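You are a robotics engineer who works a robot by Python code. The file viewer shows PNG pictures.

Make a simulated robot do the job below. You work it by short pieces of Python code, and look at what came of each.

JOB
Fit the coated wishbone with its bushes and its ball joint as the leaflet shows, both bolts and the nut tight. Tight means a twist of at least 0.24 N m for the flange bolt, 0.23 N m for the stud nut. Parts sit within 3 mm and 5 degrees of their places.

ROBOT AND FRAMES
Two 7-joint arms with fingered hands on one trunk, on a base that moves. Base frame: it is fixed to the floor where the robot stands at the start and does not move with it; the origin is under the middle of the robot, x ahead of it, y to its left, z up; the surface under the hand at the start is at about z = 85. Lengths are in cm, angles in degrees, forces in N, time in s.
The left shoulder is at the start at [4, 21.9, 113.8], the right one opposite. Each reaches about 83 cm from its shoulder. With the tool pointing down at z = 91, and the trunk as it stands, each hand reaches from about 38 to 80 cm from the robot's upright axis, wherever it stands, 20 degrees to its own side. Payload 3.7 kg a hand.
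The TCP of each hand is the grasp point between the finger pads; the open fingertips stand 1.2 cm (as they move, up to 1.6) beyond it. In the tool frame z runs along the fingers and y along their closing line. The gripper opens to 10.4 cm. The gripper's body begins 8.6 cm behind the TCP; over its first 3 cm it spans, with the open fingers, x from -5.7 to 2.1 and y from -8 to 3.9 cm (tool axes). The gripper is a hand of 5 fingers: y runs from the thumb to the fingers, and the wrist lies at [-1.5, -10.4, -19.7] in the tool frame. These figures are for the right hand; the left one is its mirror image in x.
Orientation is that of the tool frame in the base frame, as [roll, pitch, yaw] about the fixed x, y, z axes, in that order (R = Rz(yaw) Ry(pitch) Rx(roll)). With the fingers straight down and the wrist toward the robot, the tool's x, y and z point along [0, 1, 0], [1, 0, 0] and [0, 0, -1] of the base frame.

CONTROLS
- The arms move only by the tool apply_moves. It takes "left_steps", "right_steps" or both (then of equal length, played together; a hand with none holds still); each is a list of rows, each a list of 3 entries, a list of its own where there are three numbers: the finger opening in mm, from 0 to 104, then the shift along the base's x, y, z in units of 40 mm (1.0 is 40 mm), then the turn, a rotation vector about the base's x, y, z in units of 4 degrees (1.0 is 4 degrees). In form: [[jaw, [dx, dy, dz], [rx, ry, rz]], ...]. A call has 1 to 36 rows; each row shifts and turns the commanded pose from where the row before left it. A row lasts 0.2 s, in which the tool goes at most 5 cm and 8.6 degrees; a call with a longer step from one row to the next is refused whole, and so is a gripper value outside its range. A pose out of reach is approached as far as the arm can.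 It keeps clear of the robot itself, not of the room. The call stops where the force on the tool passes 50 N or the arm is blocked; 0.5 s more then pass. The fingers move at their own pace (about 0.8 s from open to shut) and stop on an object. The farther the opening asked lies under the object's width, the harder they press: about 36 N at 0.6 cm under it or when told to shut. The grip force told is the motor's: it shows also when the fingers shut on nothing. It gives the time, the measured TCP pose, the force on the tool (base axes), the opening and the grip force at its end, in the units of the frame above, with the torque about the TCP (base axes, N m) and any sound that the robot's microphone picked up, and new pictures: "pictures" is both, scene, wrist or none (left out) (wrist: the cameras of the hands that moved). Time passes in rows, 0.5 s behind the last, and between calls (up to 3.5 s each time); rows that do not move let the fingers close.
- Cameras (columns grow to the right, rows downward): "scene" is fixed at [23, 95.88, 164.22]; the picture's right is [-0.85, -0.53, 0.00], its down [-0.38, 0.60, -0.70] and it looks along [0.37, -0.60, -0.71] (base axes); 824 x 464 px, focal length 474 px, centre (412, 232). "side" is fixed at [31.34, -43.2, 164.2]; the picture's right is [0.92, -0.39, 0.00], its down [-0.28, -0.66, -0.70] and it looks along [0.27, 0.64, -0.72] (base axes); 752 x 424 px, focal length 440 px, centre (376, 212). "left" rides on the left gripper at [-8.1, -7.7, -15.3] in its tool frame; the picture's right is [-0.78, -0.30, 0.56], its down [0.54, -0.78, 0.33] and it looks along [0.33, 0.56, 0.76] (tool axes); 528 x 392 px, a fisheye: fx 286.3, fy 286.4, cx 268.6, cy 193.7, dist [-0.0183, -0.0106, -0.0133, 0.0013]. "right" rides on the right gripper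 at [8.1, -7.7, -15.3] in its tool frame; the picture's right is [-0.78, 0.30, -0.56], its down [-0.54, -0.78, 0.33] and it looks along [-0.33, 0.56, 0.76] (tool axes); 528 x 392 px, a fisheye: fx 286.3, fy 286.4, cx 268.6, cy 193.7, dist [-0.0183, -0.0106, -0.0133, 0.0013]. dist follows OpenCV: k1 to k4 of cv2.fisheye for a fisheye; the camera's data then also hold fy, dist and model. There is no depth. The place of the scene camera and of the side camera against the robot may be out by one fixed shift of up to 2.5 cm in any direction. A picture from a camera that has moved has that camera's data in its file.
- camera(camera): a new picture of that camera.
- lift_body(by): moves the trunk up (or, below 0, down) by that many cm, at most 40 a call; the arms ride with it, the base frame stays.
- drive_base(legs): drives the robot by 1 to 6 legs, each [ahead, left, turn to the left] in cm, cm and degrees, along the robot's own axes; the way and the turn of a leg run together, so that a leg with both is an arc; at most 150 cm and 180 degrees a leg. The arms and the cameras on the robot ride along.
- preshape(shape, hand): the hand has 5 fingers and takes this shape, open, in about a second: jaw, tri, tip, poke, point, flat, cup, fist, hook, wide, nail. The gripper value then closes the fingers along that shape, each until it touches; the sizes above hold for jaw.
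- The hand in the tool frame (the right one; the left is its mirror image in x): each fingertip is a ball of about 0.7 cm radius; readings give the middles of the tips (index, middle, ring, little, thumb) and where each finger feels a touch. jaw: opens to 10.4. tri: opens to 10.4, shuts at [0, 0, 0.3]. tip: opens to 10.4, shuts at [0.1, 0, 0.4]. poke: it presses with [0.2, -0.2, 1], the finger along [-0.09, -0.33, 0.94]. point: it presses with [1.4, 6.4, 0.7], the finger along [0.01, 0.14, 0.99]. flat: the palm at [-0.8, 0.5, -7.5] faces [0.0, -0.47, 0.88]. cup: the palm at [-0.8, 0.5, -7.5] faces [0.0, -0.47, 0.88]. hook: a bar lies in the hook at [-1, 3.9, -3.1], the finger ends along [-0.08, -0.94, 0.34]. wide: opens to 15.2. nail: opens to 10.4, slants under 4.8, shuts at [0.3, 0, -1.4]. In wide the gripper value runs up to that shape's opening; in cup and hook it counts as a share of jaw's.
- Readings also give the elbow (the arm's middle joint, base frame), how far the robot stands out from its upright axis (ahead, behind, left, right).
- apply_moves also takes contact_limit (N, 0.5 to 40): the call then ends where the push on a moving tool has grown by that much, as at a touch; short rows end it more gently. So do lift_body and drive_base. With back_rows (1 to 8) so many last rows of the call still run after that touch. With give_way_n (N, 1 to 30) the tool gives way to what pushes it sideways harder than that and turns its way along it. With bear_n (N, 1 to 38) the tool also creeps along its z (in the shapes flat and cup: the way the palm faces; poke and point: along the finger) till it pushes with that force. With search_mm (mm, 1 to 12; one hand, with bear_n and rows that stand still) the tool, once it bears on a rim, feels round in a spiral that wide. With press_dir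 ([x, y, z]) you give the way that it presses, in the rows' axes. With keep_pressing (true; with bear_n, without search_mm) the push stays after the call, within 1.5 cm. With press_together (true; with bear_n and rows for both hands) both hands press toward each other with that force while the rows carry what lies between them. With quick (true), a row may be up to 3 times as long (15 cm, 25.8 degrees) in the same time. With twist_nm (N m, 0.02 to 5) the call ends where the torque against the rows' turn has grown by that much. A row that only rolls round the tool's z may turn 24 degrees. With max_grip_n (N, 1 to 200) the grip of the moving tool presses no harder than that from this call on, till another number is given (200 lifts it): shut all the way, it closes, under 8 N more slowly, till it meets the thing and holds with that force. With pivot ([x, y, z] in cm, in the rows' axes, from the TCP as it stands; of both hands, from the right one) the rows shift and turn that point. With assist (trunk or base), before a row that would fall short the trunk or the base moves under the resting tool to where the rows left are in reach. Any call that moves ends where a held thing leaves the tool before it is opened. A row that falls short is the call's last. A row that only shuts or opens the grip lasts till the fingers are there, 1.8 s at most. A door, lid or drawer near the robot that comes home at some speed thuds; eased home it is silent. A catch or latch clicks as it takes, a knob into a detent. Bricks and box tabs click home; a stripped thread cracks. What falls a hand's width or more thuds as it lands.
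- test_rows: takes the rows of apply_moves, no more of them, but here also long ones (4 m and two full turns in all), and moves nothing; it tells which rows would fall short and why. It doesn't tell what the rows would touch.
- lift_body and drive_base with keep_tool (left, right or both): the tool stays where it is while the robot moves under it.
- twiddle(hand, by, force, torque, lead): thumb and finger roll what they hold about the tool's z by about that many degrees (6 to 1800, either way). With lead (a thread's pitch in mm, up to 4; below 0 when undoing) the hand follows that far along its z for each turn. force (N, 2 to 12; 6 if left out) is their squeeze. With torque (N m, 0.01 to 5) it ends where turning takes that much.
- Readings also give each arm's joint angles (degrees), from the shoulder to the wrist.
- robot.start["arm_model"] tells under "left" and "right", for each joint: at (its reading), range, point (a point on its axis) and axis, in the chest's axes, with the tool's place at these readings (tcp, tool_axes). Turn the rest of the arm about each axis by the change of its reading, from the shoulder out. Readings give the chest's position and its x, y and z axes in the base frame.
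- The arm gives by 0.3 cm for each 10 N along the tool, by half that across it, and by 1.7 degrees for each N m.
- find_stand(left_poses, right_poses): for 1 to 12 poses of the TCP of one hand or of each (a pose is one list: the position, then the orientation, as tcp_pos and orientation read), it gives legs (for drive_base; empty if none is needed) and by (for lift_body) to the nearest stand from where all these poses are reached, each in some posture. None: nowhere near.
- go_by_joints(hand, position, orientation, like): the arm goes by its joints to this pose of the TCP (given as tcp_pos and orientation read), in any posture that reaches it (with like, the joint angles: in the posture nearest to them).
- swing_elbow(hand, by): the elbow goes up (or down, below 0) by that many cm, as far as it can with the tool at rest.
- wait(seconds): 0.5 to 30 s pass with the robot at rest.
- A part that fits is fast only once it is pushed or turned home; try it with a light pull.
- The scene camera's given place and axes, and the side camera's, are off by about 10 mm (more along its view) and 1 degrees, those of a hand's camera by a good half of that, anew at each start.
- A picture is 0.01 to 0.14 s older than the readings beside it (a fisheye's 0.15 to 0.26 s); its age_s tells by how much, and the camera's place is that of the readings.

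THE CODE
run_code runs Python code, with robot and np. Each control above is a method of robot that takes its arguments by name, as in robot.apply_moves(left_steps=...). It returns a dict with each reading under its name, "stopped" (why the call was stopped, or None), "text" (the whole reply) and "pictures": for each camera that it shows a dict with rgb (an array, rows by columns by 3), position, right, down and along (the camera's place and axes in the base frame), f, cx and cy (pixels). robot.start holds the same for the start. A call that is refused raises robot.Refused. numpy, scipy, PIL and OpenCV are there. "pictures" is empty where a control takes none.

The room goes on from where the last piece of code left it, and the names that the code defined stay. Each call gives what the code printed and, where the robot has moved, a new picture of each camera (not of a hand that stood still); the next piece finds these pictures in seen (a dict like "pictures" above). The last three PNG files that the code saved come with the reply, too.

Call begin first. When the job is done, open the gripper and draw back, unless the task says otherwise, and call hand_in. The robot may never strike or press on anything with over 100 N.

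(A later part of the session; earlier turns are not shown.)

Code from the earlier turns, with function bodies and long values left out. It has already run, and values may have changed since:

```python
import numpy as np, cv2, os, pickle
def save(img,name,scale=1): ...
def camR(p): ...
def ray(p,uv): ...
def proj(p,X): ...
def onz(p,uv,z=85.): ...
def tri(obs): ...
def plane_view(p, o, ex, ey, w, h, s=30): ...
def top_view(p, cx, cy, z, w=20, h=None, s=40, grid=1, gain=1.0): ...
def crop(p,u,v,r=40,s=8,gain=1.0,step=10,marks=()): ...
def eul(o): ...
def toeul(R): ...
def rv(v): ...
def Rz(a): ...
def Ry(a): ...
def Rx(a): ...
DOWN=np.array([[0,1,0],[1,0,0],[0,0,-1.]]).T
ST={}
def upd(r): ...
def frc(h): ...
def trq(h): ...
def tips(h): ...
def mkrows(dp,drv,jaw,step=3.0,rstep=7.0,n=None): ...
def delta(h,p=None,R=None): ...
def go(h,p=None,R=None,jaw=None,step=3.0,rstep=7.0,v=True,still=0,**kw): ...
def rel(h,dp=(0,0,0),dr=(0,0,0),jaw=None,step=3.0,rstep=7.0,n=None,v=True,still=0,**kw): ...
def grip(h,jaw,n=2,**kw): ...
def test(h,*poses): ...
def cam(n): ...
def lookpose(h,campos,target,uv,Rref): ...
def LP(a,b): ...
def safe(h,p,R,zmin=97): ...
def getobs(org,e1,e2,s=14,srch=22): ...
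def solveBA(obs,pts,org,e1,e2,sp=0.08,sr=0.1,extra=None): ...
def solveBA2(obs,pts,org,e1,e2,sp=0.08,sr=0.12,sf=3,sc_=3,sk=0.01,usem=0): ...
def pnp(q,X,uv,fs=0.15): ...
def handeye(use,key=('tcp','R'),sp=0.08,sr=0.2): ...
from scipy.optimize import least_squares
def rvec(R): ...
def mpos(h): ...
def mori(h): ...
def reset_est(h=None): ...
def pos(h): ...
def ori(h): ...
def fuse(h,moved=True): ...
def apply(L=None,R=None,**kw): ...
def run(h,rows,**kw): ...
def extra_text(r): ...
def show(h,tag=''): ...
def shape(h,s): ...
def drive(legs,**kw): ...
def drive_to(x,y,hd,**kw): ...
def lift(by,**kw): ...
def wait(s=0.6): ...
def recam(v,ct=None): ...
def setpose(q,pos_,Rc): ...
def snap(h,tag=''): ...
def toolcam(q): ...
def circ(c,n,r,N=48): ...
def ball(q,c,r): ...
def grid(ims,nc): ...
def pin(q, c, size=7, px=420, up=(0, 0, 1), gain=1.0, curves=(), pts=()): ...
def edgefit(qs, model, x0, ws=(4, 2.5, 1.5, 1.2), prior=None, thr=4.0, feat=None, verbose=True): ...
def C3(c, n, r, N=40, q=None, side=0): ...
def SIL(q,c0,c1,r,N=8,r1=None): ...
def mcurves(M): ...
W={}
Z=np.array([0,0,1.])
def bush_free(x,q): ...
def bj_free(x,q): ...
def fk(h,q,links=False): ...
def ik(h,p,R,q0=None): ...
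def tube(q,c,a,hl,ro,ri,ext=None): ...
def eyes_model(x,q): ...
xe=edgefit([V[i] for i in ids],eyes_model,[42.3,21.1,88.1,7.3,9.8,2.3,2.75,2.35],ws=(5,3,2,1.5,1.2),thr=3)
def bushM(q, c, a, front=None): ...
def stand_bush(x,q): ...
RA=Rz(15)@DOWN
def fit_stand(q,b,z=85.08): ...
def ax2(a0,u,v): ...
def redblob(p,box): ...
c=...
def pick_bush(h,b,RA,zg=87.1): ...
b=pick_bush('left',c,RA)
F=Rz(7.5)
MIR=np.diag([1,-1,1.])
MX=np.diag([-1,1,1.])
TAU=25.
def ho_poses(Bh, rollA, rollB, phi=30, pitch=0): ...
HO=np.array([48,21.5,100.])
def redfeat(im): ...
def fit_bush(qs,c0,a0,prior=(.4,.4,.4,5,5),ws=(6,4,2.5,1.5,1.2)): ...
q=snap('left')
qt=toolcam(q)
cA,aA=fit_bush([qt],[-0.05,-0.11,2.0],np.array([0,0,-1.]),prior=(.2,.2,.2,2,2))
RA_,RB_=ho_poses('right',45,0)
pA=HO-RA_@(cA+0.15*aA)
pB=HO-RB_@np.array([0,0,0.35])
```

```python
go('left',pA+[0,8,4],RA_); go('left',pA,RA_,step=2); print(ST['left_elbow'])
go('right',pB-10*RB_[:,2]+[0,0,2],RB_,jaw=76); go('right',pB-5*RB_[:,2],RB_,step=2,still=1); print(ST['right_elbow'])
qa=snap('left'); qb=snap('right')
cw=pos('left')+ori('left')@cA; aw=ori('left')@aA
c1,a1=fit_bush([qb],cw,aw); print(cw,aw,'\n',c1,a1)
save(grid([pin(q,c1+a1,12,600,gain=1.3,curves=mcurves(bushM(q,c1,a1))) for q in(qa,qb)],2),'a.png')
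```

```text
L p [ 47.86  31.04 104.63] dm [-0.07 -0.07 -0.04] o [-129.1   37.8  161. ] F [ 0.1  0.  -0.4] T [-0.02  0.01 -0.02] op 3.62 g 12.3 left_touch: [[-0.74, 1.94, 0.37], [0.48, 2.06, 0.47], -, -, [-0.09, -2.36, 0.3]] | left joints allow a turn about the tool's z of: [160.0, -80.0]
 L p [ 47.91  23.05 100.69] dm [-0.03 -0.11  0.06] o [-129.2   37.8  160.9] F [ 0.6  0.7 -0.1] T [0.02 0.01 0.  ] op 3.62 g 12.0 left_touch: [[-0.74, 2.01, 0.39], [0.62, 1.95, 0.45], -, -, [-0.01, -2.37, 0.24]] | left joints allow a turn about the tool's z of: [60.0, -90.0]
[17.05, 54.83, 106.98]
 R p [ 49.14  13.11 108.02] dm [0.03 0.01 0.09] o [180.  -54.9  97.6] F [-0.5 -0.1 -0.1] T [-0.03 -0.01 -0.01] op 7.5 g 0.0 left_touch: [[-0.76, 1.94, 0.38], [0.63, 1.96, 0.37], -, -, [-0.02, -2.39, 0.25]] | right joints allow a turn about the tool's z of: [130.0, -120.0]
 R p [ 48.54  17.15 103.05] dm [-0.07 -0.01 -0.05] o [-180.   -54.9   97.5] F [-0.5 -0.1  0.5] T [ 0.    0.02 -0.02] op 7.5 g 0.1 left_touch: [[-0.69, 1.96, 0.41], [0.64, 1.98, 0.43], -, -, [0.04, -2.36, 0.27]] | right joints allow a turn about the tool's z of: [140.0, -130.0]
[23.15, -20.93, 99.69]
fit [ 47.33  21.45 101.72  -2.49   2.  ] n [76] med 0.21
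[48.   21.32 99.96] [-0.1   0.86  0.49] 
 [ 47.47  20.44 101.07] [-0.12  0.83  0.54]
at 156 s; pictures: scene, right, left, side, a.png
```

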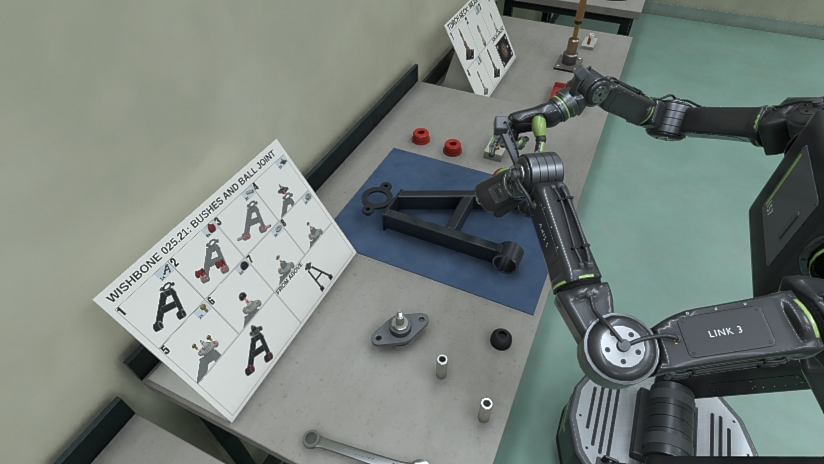

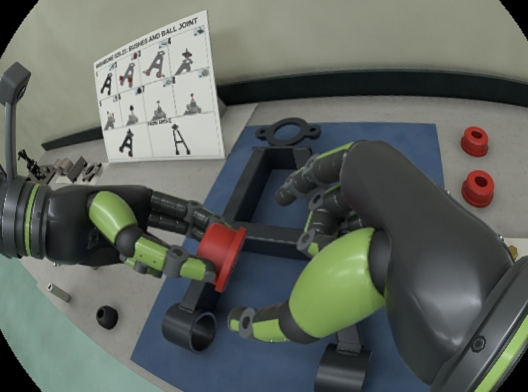

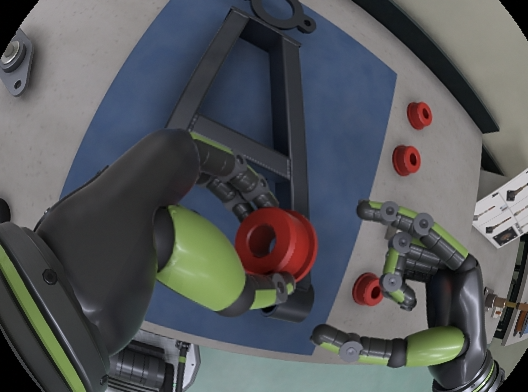

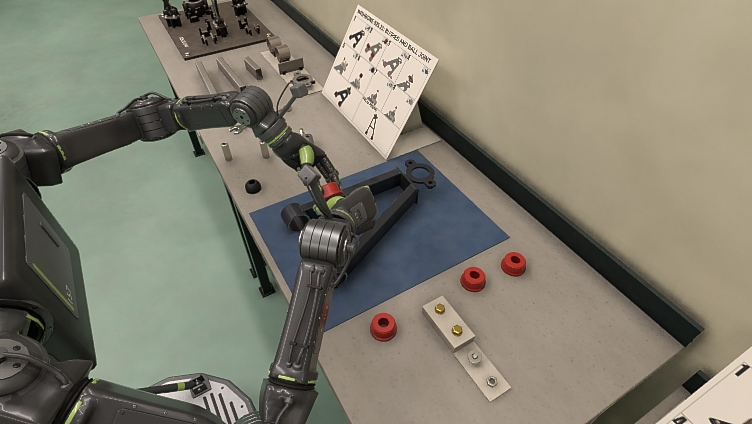

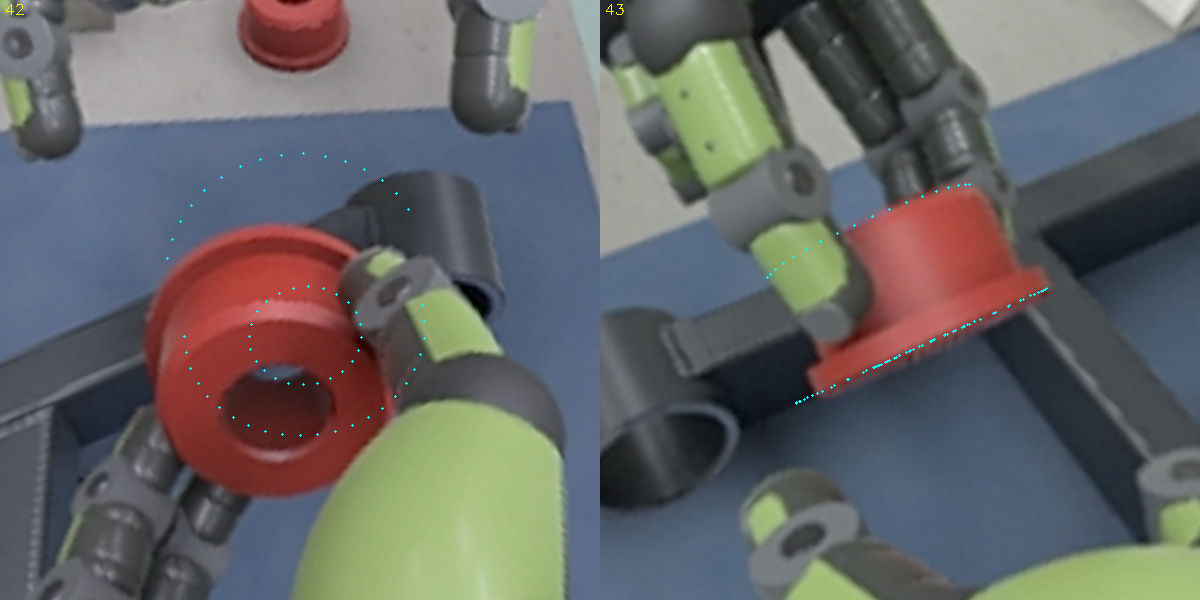

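```python
BD=[2.6,1.05,2.28,2.72,0.5,2.18]
def bushM(q,c,a,D=None):
    H,rh,rb,rf,tf,rt=BD if D is None else D
    v=q['position']-c; s=v@a; rad=np.linalg.norm(v-s*a); M=[]
    fr=s>H; bk=s<0
    m=C3(c+H*a,a,rh,24); M.append((m[0],m[1],m[2]&(s>H+3)))
    m=C3(c+H*a,a,rt,40,q,-1); m2=C3(c+H*a,a,rt,40,q,1); M.append((m[0],m[1],m[2] if fr else m2[2]))
    m=C3(c,a,rf,40,q,1); m2=C3(c,a,rf,40,q,-1); M.append((m[0],m[1],m2[2] if bk else m[2]))
    m=C3(c,a,rh,24); M.append((m[0],m[1],m[2]&(s<-3)))
    side=abs(s)<0.55*rad
    m=SIL(q,c+(tf+0.9)*a,c+(H-0.2)*a,rb,6); M.append((m[0],m[1],m[2]&side))
    m=SIL(q,c+0.1*a,c+(tf-0.1)*a,rf,3); M.append(m)
    m=C3(c+tf*a,a,rf,40,q,1); M.append((m[0],m[1],m[2]&(s>3 or s<-3)))
    return M
def occl(q,M,hands):
    return M
def mod2(x,q):
    a=ax2(aw,x[3],x[4]); k=x[11:14] if q is qb else np.zeros(3)
    if q is qa or q is qb: return bushM(q,x[:3]+k,a,x[5:11])
    return bushM(q,x[14:17],Z,x[5:11])
qs=[qa,qb]+[W[i] for i in(4,5,6,8,13,14,15,17)]
x=edgefit(qs,mod2,np.r_[cw-0.1*aw,0,0,BD,0,0,0,53.57,70.53,84.95],ws=(4,2.5,1.5,1.2),feat=redfeat,prior=[.3]*3+[2,2]+[.3]*6+[.1]*3+[.3]*3)
save(grid([pin(q,cw+aw,8,560,gain=1.3,curves=mcurves(mod2(x,q))) for q in(qa,qb)]+[pin(W[14],[53.57,70.53,86],8,560,gain=1.3,curves=mcurves(mod2(x,W[14])))],3),'a.png')
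```

```text
fit [47.94 21.27 99.94 -0.01  0.01  2.56  1.05  2.4   2.69  0.2   2.2   0.09  0.02  0.04 53.58 70.55 84.95] n [73, 42, 87, 85, 83, 85, 89, 87, 86, 81] med 0.18
at 156 s; pictures: a.png
```

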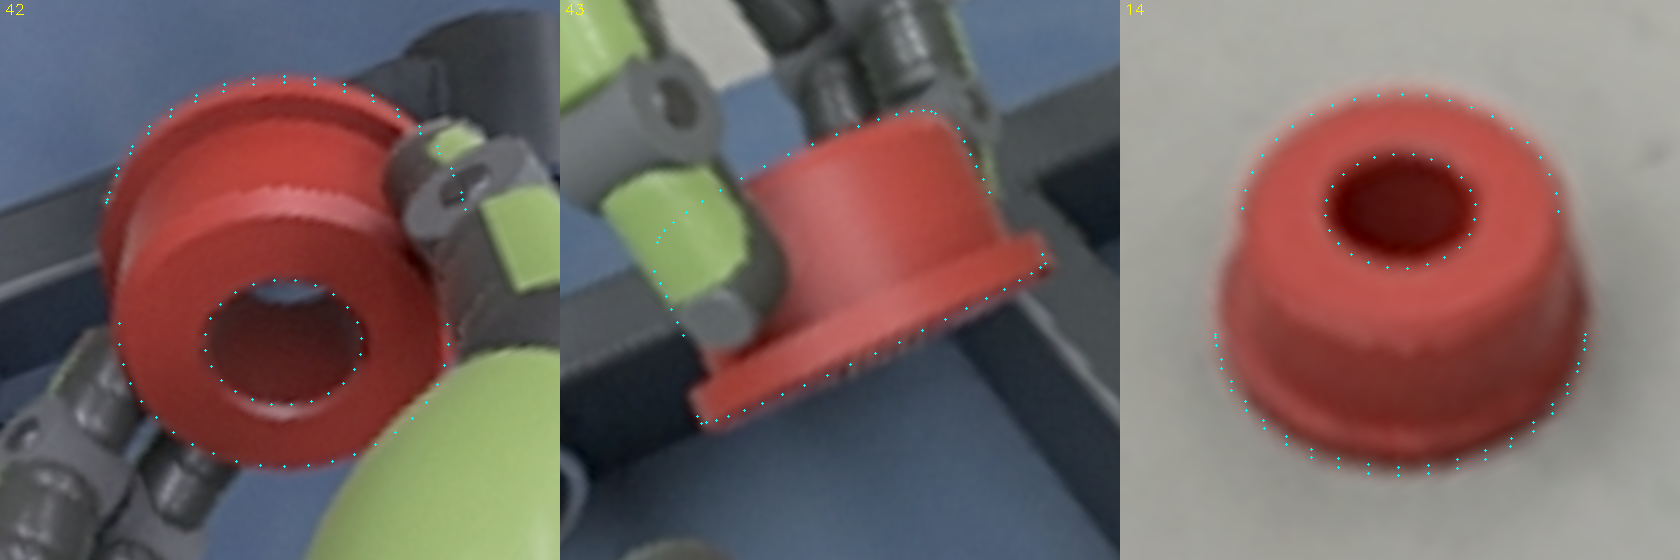

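```python
BD=[2.6,1.05,2.33,2.72,0.5,2.17]
cb=x[:3]+x[11:14]-0.05*aw
fm=cb+0.27*aw
pB=fm-RB_@np.array([0,-0.05,0.33])
r=go('right',pB,RB_,jaw=70,step=1.0,contact_limit=3); print(ST['right_fingertips'])
qa=snap('left'); qb=snap('right')
save(grid([pin(q,cb+aw,11,700,gain=1.3,curves=mcurves(bushM(q,cb,aw)),pts=[tips('right')[[0,4]]]) for q in(qa,qb)],2),'a.png')
```

```text
R p [ 48.07  21.23 100.29] dm [-0.09  0.04  0.04] o [-180.   -55.    97.5] F [ 0.5 -0.2 -0.1] T [-0.01 -0.02 -0.03] op 6.69 g 0.1 left_touch: [[-0.64, 2.02, 0.38], [0.61, 1.97, 0.39], -, -, [-0.04, -2.39, 0.31]] | right joints allow a turn about the tool's z of: [140.0, -120.0]
[[0.04, 4.31, 0.33], [-0.91, -0.34, -4.69], [-2.47, -0.74, -5.45], [-3.63, -0.87, -6.15], [0.06, -4.26, 0.25]]
at 158 s; pictures: scene, right, side, a.png
```

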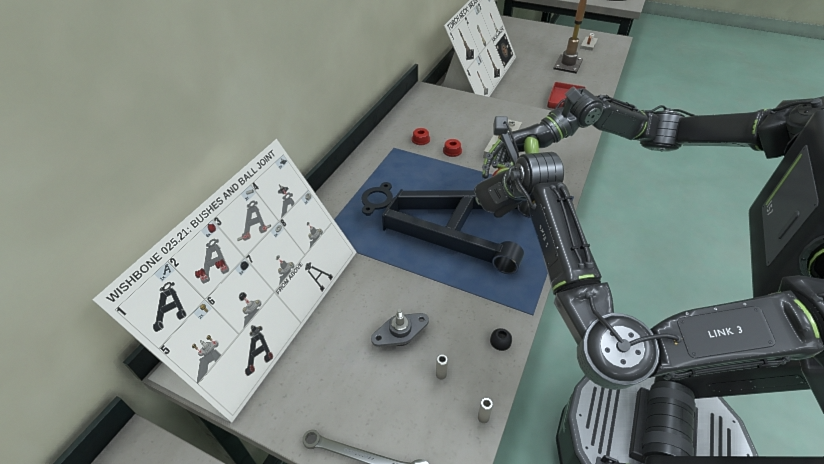

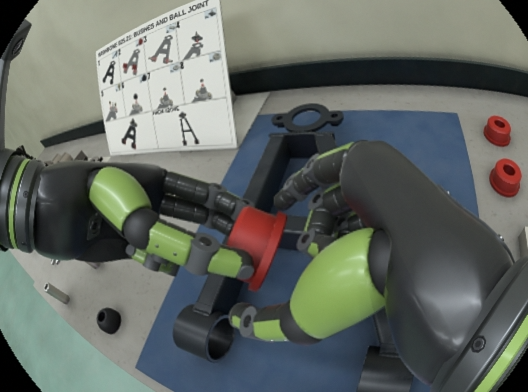

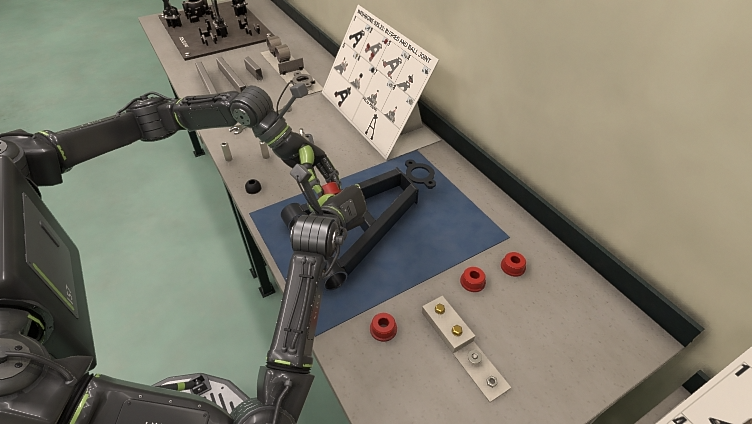

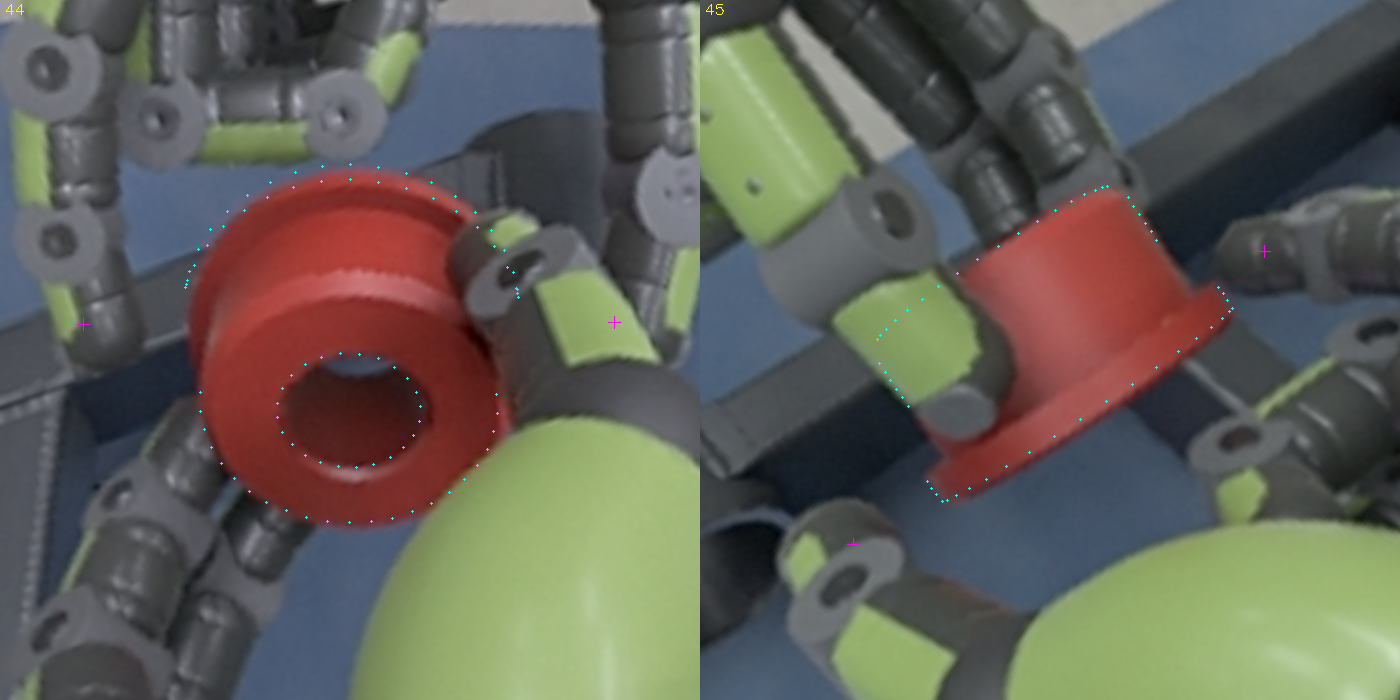

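```python
grip('right',40,n=4,max_grip_n=12); print(ST['right_fingertips']); show('left')
qa=snap('left'); qb=snap('right')
save(grid([pin(q,cb+aw,11,700,gain=1.3,curves=mcurves(bushM(q,cb,aw)),pts=[tips('right')[[0,4]]]) for q in(qa,qb)],2),'a.png')
```

```text
R p [ 48.07  21.23 100.29] dm [ 0.04 -0.09  0.06] o [-180.   -55.    97.5] F [ 1.7 -1.7  0.7] T [-0.01  0.   -0.01] op 4.67 g 12.5 left_mean force: [-1.03, 0.25, -0.98] | left_touch: [[-0.69, 1.95, 0.39], [0.64, 2.0, 0.42], -, -, [0.01, -2.44, 0.23]] | right_mean force: [1.0, -0.37, 0.51] | right_touch: [[-0.01, 2.72, 0.54], -, -, -, [-0.01, -2.69, 0.41]] | right joints allow a turn about the tool's z of: [140.0, -120.0]
[[-0.01, 3.15, 0.38], [-0.9, -0.23, -5.68], [-2.48, -0.62, -6.42], [-3.64, -0.73, -7.0], [0.1, -3.25, 0.24]]
 L p [ 47.91  23.05 100.69] dm [ 0.02  0.1  -0.06] o [-129.2   37.8  160.9] F [-0.9  0.7 -1.7] T [0.02 0.02 0.01] op 3.61 g 11.9 left_mean force: [-1.03, 0.25, -0.98] | left_touch: [[-0.69, 1.95, 0.39], [0.64, 2.0, 0.42], -, -, [0.01, -2.44, 0.23]] | right_mean force: [1.0, -0.37, 0.51] | right_touch: [[-0.01, 2.72, 0.54], -, -, -, [-0.01, -2.69, 0.41]] | right joints allow a turn about the tool's z of: [140.0, -120.0]
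at 160 s; pictures: scene, right, side, a.png
```

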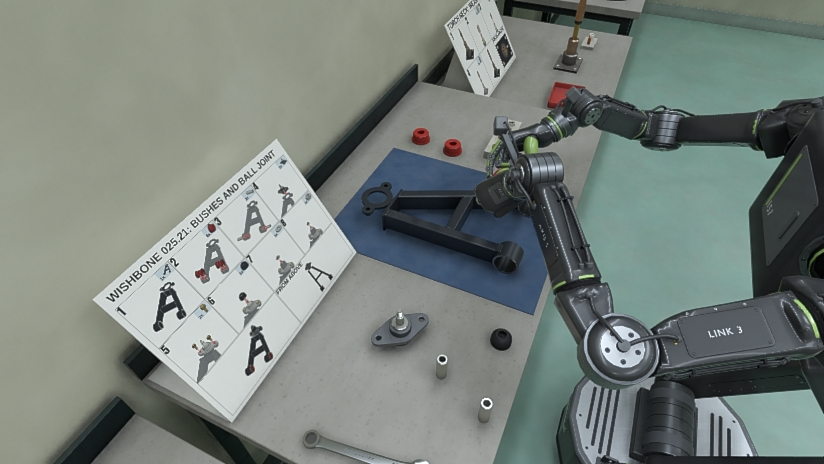

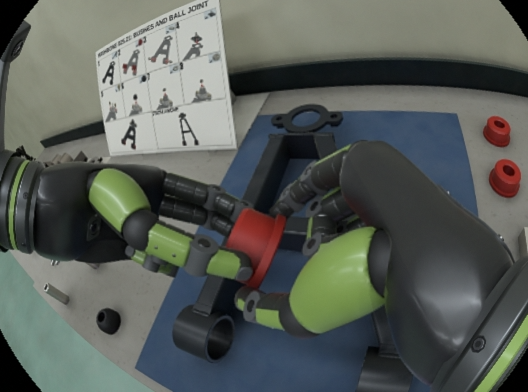

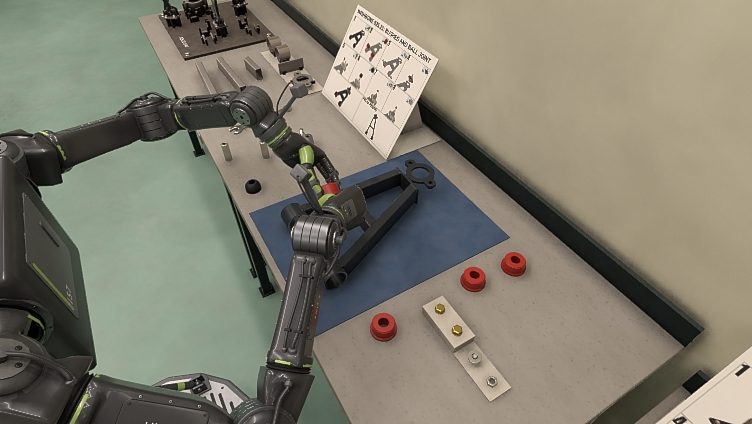

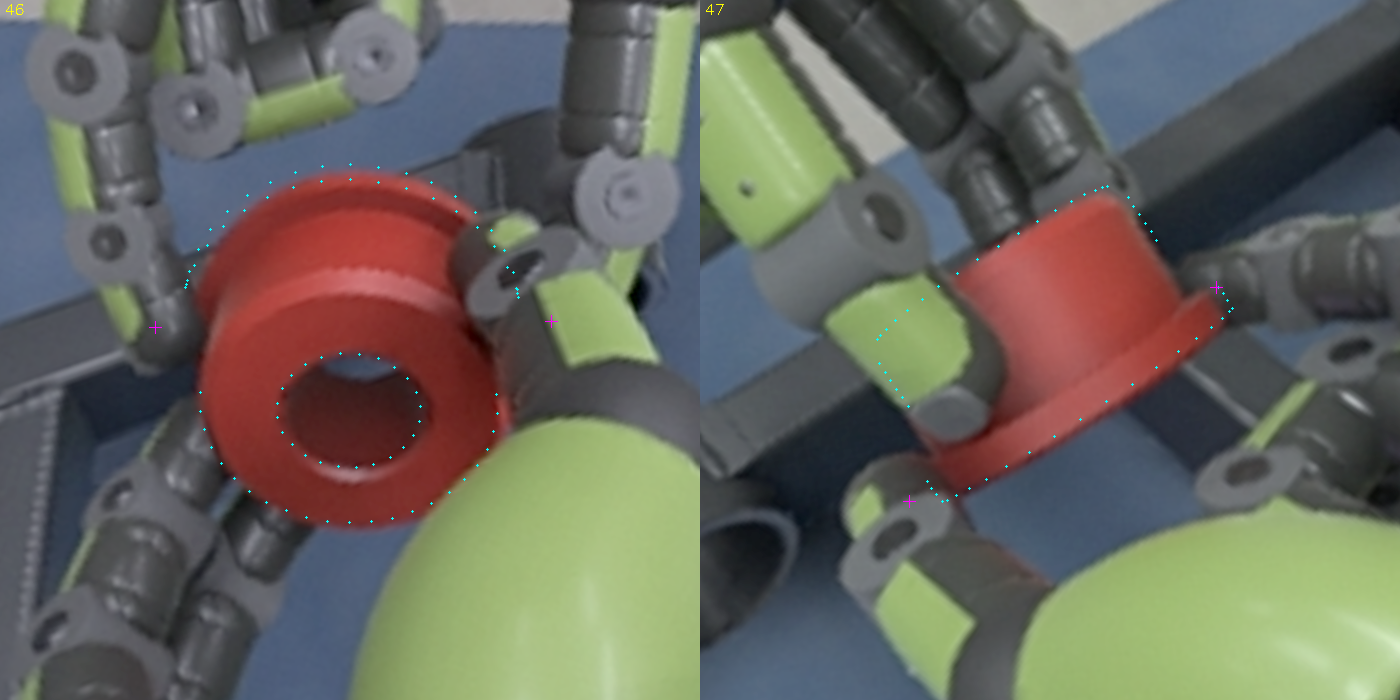

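```python
grip('left',66,n=3)
rel('left',3.5*aw,step=1.0,still=1)
qa=snap('left'); qb=snap('right')
def fit_bush(qs,c0,a0,prior=(.3,.3,.3,5,5),ws=(4,2.5,1.5,1.2)):
    c0=np.asarray(c0,float); a0=np.asarray(a0,float)
    def un(x): a=ax2(a0,x[3],x[4]); return x[:3]-0.25*a,a
    x=edgefit(qs,lambda x,q:bushM(q,*un(x)),np.r_[c0+0.25*a0,0,0],ws=ws,prior=prior,feat=redfeat,thr=5)
    return un(x)
def totool(h,c,a): return ori(h).T@(c-pos(h)),ori(h).T@a
c1,a1=fit_bush([qa,qb],cb,aw); print(totool('right',c1,a1))
c2,a2=fit_bush([qb],c1,a1,prior=(.1,.1,.1,5,5)); print(totool('right',c2,a2), np.degrees(np.arcsin(totool('right',c2,a2)[1])))
save(grid([pin(q,c1+aw,9,700,gain=1.3,curves=mcurves(bushM(q,c1,a1))) for q in(qa,qb)],2),'a.png')
```

```text
L p [ 47.91  23.05 100.69] dm [0.17 0.02 0.02] o [-129.2   37.8  160.9] F [ 0.4 -0.4  0. ] T [-0.03  0.02  0.  ] op 6.75 g 0.0 left_mean force: [-0.37, 0.15, -0.5] | right_mean force: [0.49, -0.14, 0.26] | right_touch: [[-0.13, 2.72, 0.51], -, -, -, [-0.12, -2.7, 0.39]] | left joints allow a turn about the tool's z of: [60.0, -90.0]
 L p [ 47.61  26.09 102.44] dm [0.15 0.04 0.06] o [-129.2   37.8  160.8] F [0.4 0.7 0. ] T [-0.04  0.    0.02] op 6.75 g 0.2 right_touch: [[-0.06, 2.73, 0.45], -, -, -, [-0.16, -2.71, 0.39]] | left joints allow a turn about the tool's z of: [60.0, -90.0]
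fit [47.76 21.7  99.93 -3.69  0.88] n [65, 37] med 0.24
(array([-0.24, -0.25,  0.54]), array([0.93, 0.02, 0.37]))
fit [47.9  21.6  99.87  2.73 -1.16] n [48] med 0.27
(array([-0.35, -0.12,  0.46]), array([0.91, 0.01, 0.42])) [65.41  0.76 24.57]
at 164 s; pictures: scene, left, side, a.png
```

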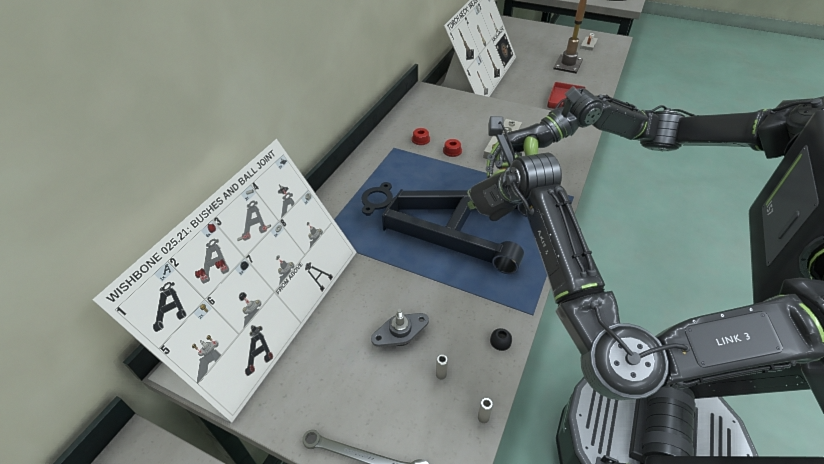

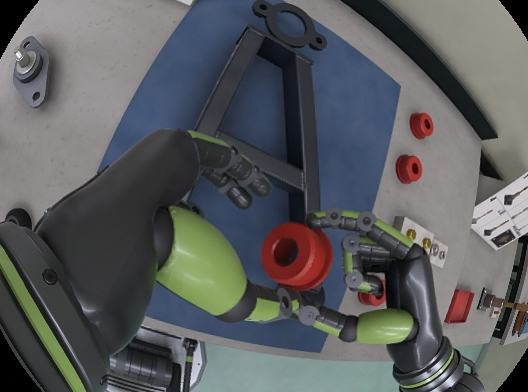

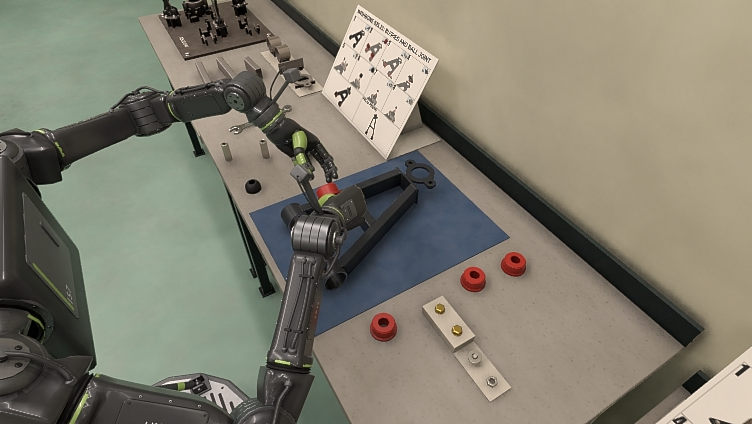

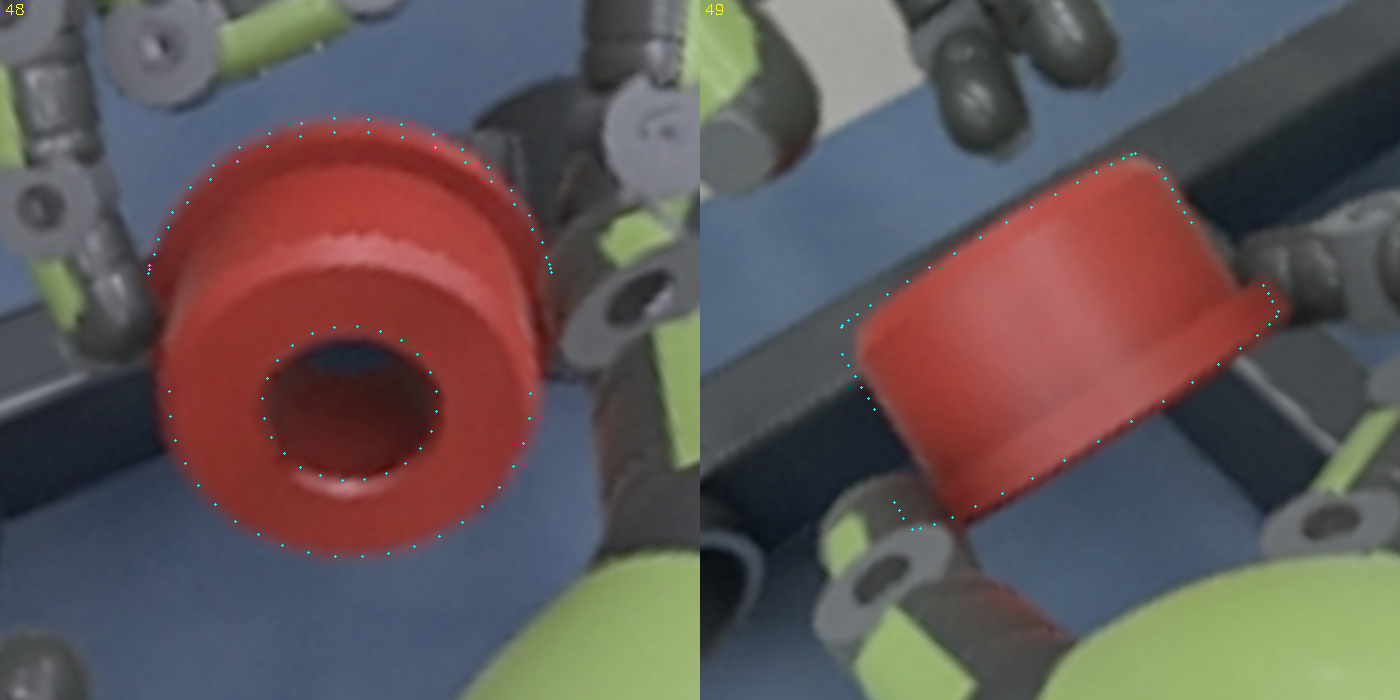

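```python
def red_contour(q,c,rad=3.8):
    u=proj(q,c); rp=np.linalg.norm(ball(q,c,rad)-u,axis=1).max()
    im=q['rgb'].astype(np.float32); f=im[...,0]-0.5*(im[...,1]+im[...,2])
    u0,v0=int(u[0]-rp),int(u[1]-rp); n=int(2*rp); S_=4
    g=cv2.warpAffine(f,np.array([[S_,0,-u0*S_],[0,S_,-v0*S_]],float),(n*S_,n*S_),flags=cv2.INTER_CUBIC)
    k=np.ones((25,25),np.uint8); hi=cv2.dilate(g,k); lo=cv2.erode(g,k)
    m=(((g>0.5*(hi+lo))|(lo>35))&(hi>40)).astype(np.uint8)
    cs,_=cv2.findContours(m,cv2.RETR_EXTERNAL,cv2.CHAIN_APPROX_NONE); cs=max(cs,key=cv2.contourArea)[::4,0].astype(float)
    return cs/S_+[u0,v0]
ND=np.stack([np.cos(np.linspace(0,2*np.pi,360,endpoint=False)),np.sin(np.linspace(0,2*np.pi,360,endpoint=False))],1)
def sil_dist(q,parts,uv):
    out=[]
    for P in parts:
        hs=(proj(q,P)@ND.T).max(0); out.append((uv@ND.T-hs).max(1))
    return np.min(out,0)
PROF=[2.6,2.33,2.72,0.5,0.22]
def bush_parts(c,a,D=None):
    H,rb,rf,tf,ch=PROF if D is None else D
    return [np.vstack([circ(c,a,rf,64),circ(c+tf*a,a,rf,64)]),np.vstack([circ(c+tf*a,a,rb,64),circ(c+(H-ch)*a,a,rb,64),circ(c+H*a,a,rb-ch,64)])]
def silfit(qs,c0,a0,prior=(.2,.2,.2,4,4),free=False,sep=0.1):
    c0=np.asarray(c0,float); a0=np.asarray(a0,float); cs=[red_contour(q,c0+1.2*a0) for q in qs]; n=len(qs)
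    def un(x,i): a=ax2(a0,x[3],x[4]); return c0+0.25*a0+x[:3]+(x[10+3*(i-1):13+3*(i-1)] if i else 0)-0.25*a,a,np.array(PROF)+x[5:10]
    pr=np.r_[prior,[0.1 if free else 1e-4]*5,[sep]*(3*n-3)]
    def f(x): return np.concatenate([sil_dist(q,bush_parts(*un(x,i)),cs[i])*0.5 for i,q in enumerate(qs)]+[0.3*x/pr])
    x=np.zeros(len(pr))
    for fs in(1,0.3): s=least_squares(f,x,loss='cauchy',f_scale=fs,x_scale=pr); x=s.x
    print('silfit',x[:5],x[10:],un(x,0)[2] if free else '','med',np.median(abs(s.fun)*2).round(2))
    return [un(x,i)[:2] for i in range(n)],cs
def silshow(q,c,a,cs=None,size=9,px=600):
    u=proj(q,c+1.2*a); P=bush_parts(c,a); hull=[]
    for k in(0,1):
        h=cv2.convexHull(proj(q,P[k]).astype(np.float32))[:,0].astype(float); hull.append(h[sil_dist(q,[P[1-k]],h)>-0.1])
    return crop(q,u[0],u[1],60,5,gain=1.3,step=0,marks=[np.vstack(hull)])
res,cs=silfit([qb,qa],c2,a2,free=True); print(totool('right',*res[0]),np.degrees(np.arcsin(totool('right',*res[0])[1])))
res,cs=silfit([qb,qa],c2,a2); print(totool('right',*res[0]),np.degrees(np.arcsin(totool('right',*res[0])[1])))
res1,cs=silfit([qb],c2,a2); print(totool('right',*res1[0]),np.degrees(np.arcsin(totool('right',*res1[0])[1])))
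save(grid([silshow(q,*r_) for q,r_ in zip((qb,qa),res)],2),'a.png')
```

```text
silfit [ 0.05 -0.06 -0.08  1.43 -0.39] [-0.16  0.01  0.08] [2.76 2.29 2.67 0.49 0.28] med 0.15
(array([-0.46, -0.08,  0.45]), array([0.9 , 0.01, 0.44])) [63.95  0.6  26.04]
silfit [-0.3  -0.34  0.47  1.05 -0.36] [ 0.19  0.26 -0.61]  med 0.23
(array([-0.14, -0.47, -0.06]), array([0.9 , 0.01, 0.43])) [64.31  0.7  25.68]
silfit [-0.32 -0.38  0.5   1.52 -0.48] []  med 0.27
(array([-0.13, -0.49, -0.11]), array([0.9 , 0.01, 0.44])) [63.83  0.65 26.16]
at 164 s; pictures: a.png
```

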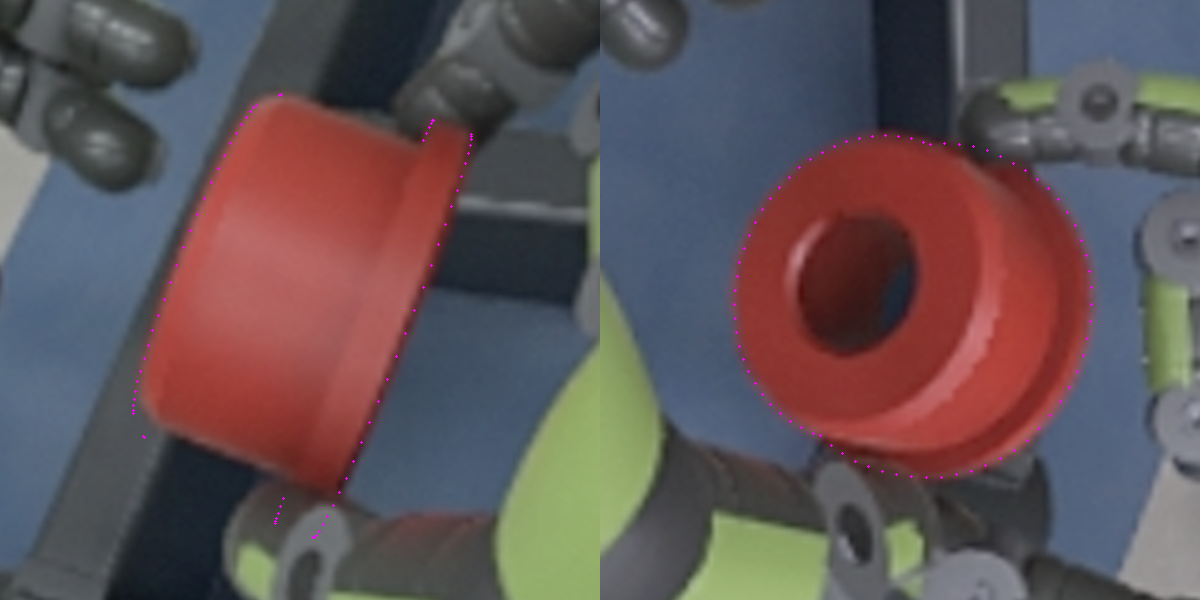

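```python
PROF=[2.75,2.3,2.7,0.5,0.27]; BD=[2.75,1.05,2.3,2.7,0.5,2.1]
aB=np.array([np.cos(np.radians(25.7)),0.01,np.sin(np.radians(25.7))]); aB/=np.linalg.norm(aB); cB=np.array([-0.2,-0.05,0.5])-0.25*aB
def align(R,v_tool,want):
    cur=R@v_tool; ax=np.cross(cur,want); s=np.linalg.norm(ax)
    return R if s<1e-9 else rv(ax/s*np.degrees(np.arctan2(s,cur@want)))@R
def axis_of(xe): return np.array([-np.sin(np.radians(xe[3])),np.cos(np.radians(xe[3])),0])
def face(xe,eye,side): return xe[:3]+(eye*xe[4]+side*xe[5])*axis_of(xe)   # eye +1 left, side +1 = the +y face
def ins_pose(h,xe,eye,gap,dz=0):
    side=-1 if h=='right' else 1; d=-side*axis_of(xe)
    R=align(Rz(xe[3])@Rx(-side*TAU)@DOWN,aB,d); back=face(xe,eye,side)-d*(gap+2.75)+dz*Z
    return back-R@cB,R
go('left',[46,36,108],jaw=66)
go('left',[48,46,103],Rz(-25)@DOWN)
p,R=ins_pose('right',xe,1,1.5,5); go('right',p+[0,0,4],R); go('right',p,R,still=1); q1=snap('right')
p,R=ins_pose('right',xe,1,4,1); go('right',p,R,step=1,contact_limit=4); q2=snap('right')
p,R=ins_pose('right',xe,1,1.2,0.6); go('right',p,R,step=1,contact_limit=4); wait(); q3=snap('right'); q4=snap('left')
def eye1(eye):
    def m(x,q):
        a=axis_of(x); return tube(q,np.array(x[:3])+eye*xe[4]*a,a,*xe[5:8])
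    return m
save(grid([pin(q,face(xe,1,-1),13,600,gain=1.6,curves=mcurves(eye1(1)(xe,q))) for q in(q1,q2,q3,q4)],2),'a.png')
```

```text
L p [ 46.    36.01 108.01] dm [0.01 0.05 0.03] o [-129.1   37.8  160.9] F [ 0.3  0.2 -0.1] T [-0.02  0.02 -0.01] op 6.75 g 0.0 right_touch: [[-0.07, 2.74, 0.5], -, -, -, [-0.06, -2.63, 0.36]] | left joints allow a turn about the tool's z of: [160.0, -80.0]
 L p [ 47.99  45.99 102.99] dm [-0.05 -0.06 -0.04] o [179.9   0.   65. ] F [ 0.6 -0.4 -1.4] T [-0.01 -0.03 -0.01] op 6.75 g 0.1 right_touch: [[0.05, 2.69, 0.48], -, -, -, [0.0, -2.71, 0.38]] | left joints allow a turn about the tool's z of: [60.0, -150.0]
 R p [42.11 24.34 97.48] dm [0.18 0.13 0.02] o [179.9 -25.7  98. ] F [ 0.3  1.4 -0.4] T [ 0.02 -0.02  0.01] op 4.64 g 12.0 right_touch: [[-0.08, 2.56, 0.46], -, -, -, [0.0, -2.71, 0.34]] | right joints allow a turn about the tool's z of: [130.0, -200.0]
 R p [42.07 24.31 93.48] dm [0.07 0.01 0.03] o [179.9 -25.7  98.1] F [-0.4  0.4  0.3] T [ 0.   -0.04  0.04] op 4.64 g 12.2 right_touch: [[-0.02, 2.59, 0.51], -, -, -, [-0.05, -2.71, 0.35]] | right joints allow a turn about the tool's z of: [130.0, -200.0]
 R p [42.36 21.83 89.49] dm [-0.14  0.05  0.03] o [179.9 -25.7  98.1] F [-0.2  0.  -0.4] T [-0.05 -0.03 -0.01] op 4.64 g 11.8 right_touch: [[-0.13, 2.73, 0.42], -, -, -, [-0.09, -2.63, 0.42]] | right joints allow a turn about the tool's z of: [120.0, -200.0]
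 R p [42.02 24.57 89.09] dm [-0.04 -0.12  0.03] o [179.9 -25.7  98.1] F [ 0.   0.7 -0.8] T [ 0.02  0.02 -0.03] op 4.64 g 11.8 right_touch: [[-0.13, 2.6, 0.49], -, -, -, [-0.13, -2.68, 0.35]] | right joints allow a turn about the tool's z of: [130.0, -190.0]
at 176 s; pictures: scene, right, left, side, a.png
```

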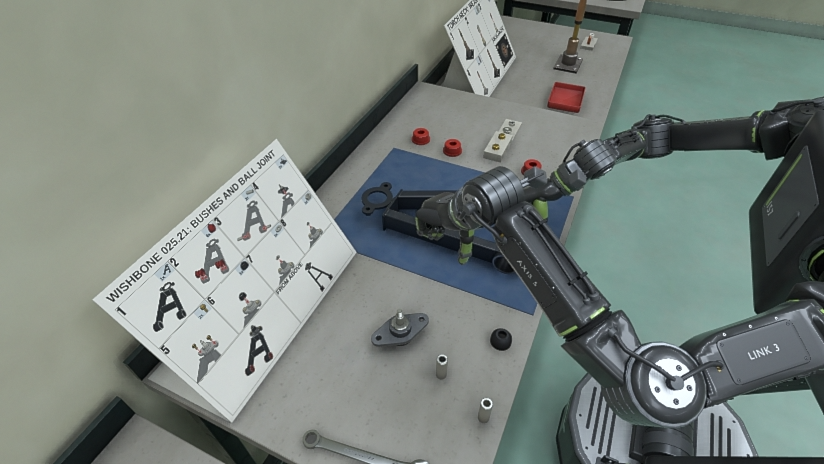

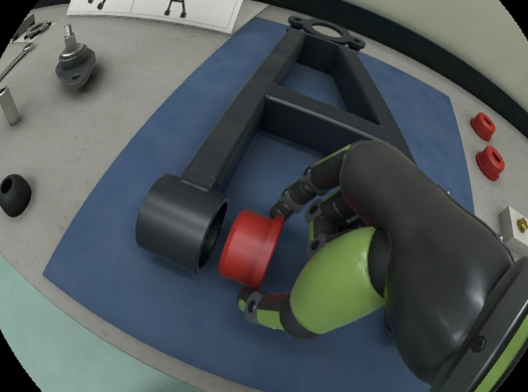

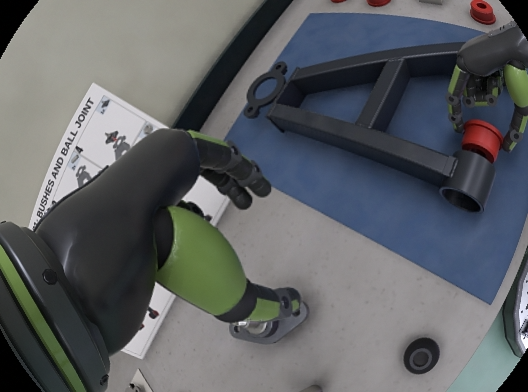

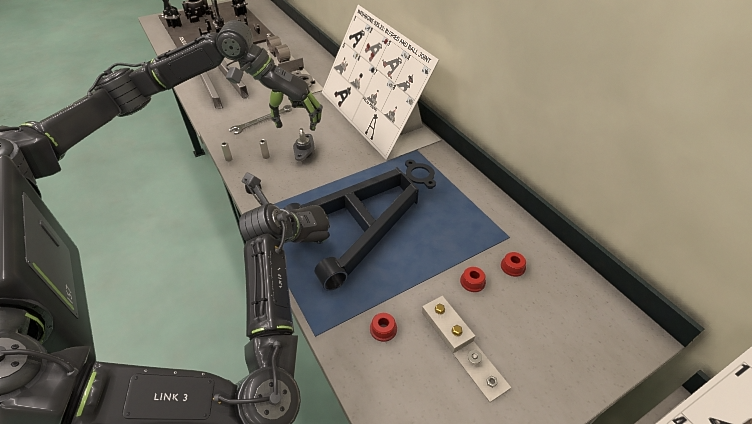

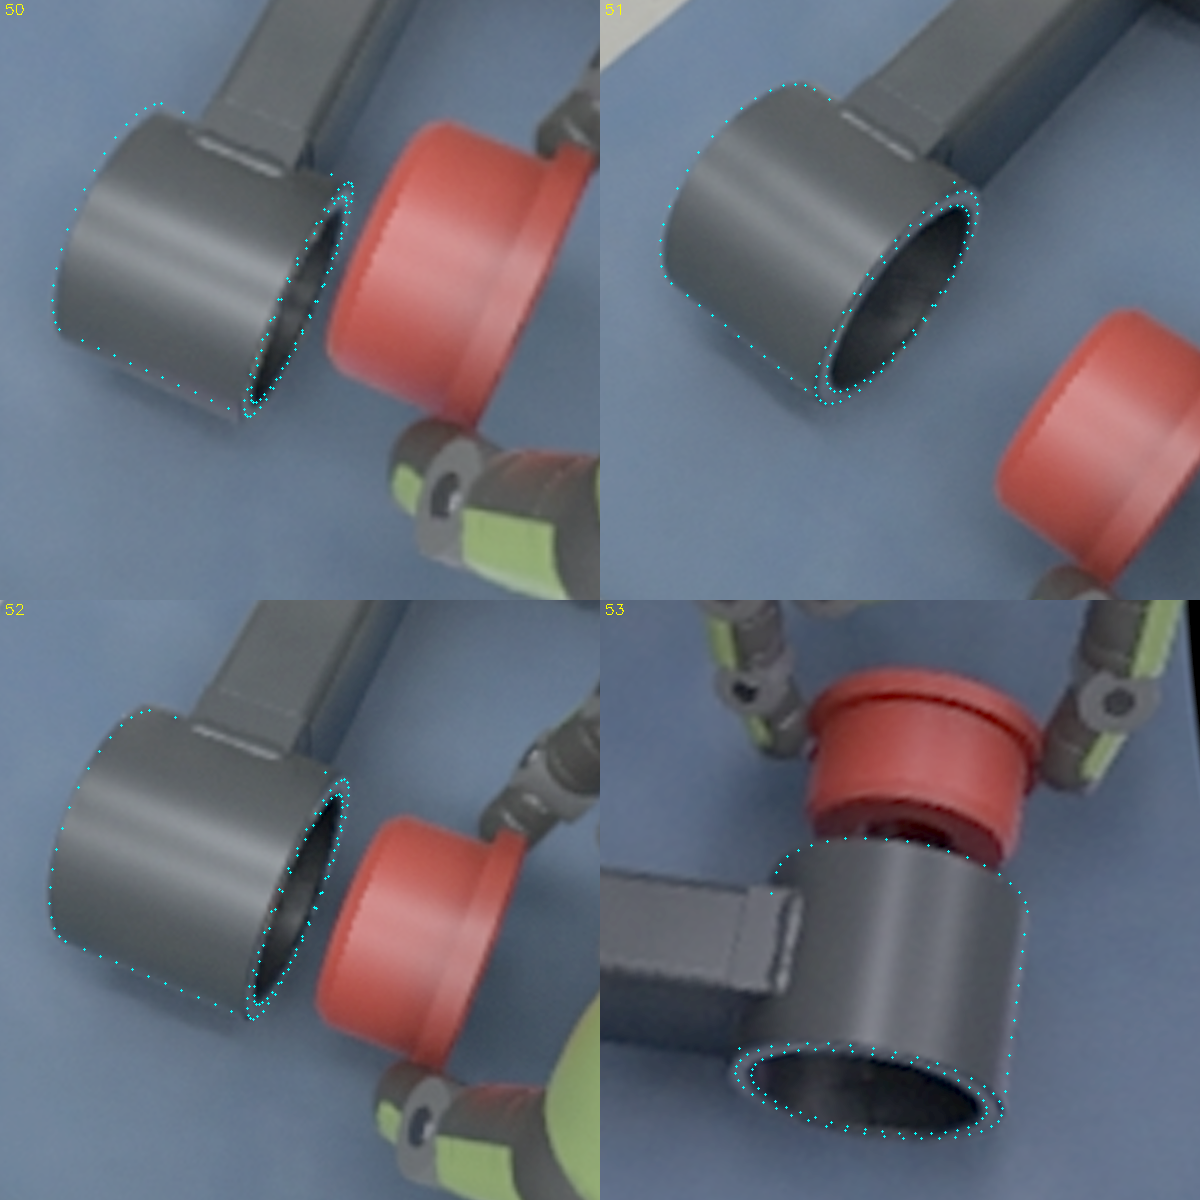

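```python
def fit_eye(q,xe,eye,pr=0.15):
    def m(x,q):
        a=axis_of(x); return tube(q,np.array(x[:3]),a,*xe[5:8])
    c0=xe[:3]+eye*xe[4]*axis_of(xe)
    return edgefit([q],m,np.r_[c0,xe[3]],ws=(3,2,1.2),prior=[pr*.3]*3+[0.2],thr=3,verbose=False)
def rel_offset(h,qs,xe,eye,mk=True):
    side=-1 if h=='right' else 1; d=-side*axis_of(xe); fw=np.cross(axis_of(xe),Z)
    c0=pos(h)+ori(h)@cB; a0=ori(h)@aB; ec0=xe[:3]+eye*xe[4]*axis_of(xe); A=[];b=[];ims=[]
    for q in qs:
        e=fit_eye(q,xe,eye); (cc,aa),=silfit([q],c0,a0,prior=(.07,.07,.07,3,3))[0]
        r_=(c0+1.4*a0-q['position']); r_/=np.linalg.norm(r_); M=np.eye(3)-np.outer(r_,r_)
        dev=((cc+1.4*aa)-(c0+1.4*a0))-(e[:3]-ec0); A.append(M); b.append(M@dev)
        print('  view',q['i'],'eye dev',e[:3]-ec0,round(e[3]-xe[3],2),'bush dev',(cc+1.4*aa)-(c0+1.4*a0),'axis err fw/up',np.degrees([aa@fw,aa[2]]))
        ims.append(pin(q,face(xe,eye,side),11,500,gain=1.6,curves=mcurves(tube(q,e[:3],axis_of(e),*xe[5:8]))+mcurves(bushM(q,cc,aa))))
    dev=np.linalg.lstsq(np.vstack(A+[0.25*np.eye(3)]),np.concatenate(b+[np.zeros(3)]),rcond=None)[0]
    off=c0+2.75*a0+dev-face(xe,eye,side); o=np.array([off@fw,off@d,off[2]]); print('front offset fw/along/up',o,'dev',dev)
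    if mk: save(grid(ims,len(ims)),'a.png')
    return o,fw,d
o,fw,d=rel_offset('right',[q3,q4],xe,1)
```

```text
silfit [-0.02 -0.   -0.15 -0.01  0.74] []  med 0.15
  view 52 eye dev [0.01 0.03 0.1 ] 0.36 bush dev [-0.03 -0.   -0.16] axis err fw/up [-0.51 -0.55]
silfit [ 0.07 -0.53 -0.01 12.02 12.97] []  med 0.71
  view 53 eye dev [0.1  0.05 0.  ] 0.14 bush dev [ 0.09 -0.58 -0.35] axis err fw/up [  0.65 -16.88]
front offset fw/along/up [-0.22 -1.34  0.95] dev [-0.19 -0.14  0.34]
at 176 s; pictures: a.png
```

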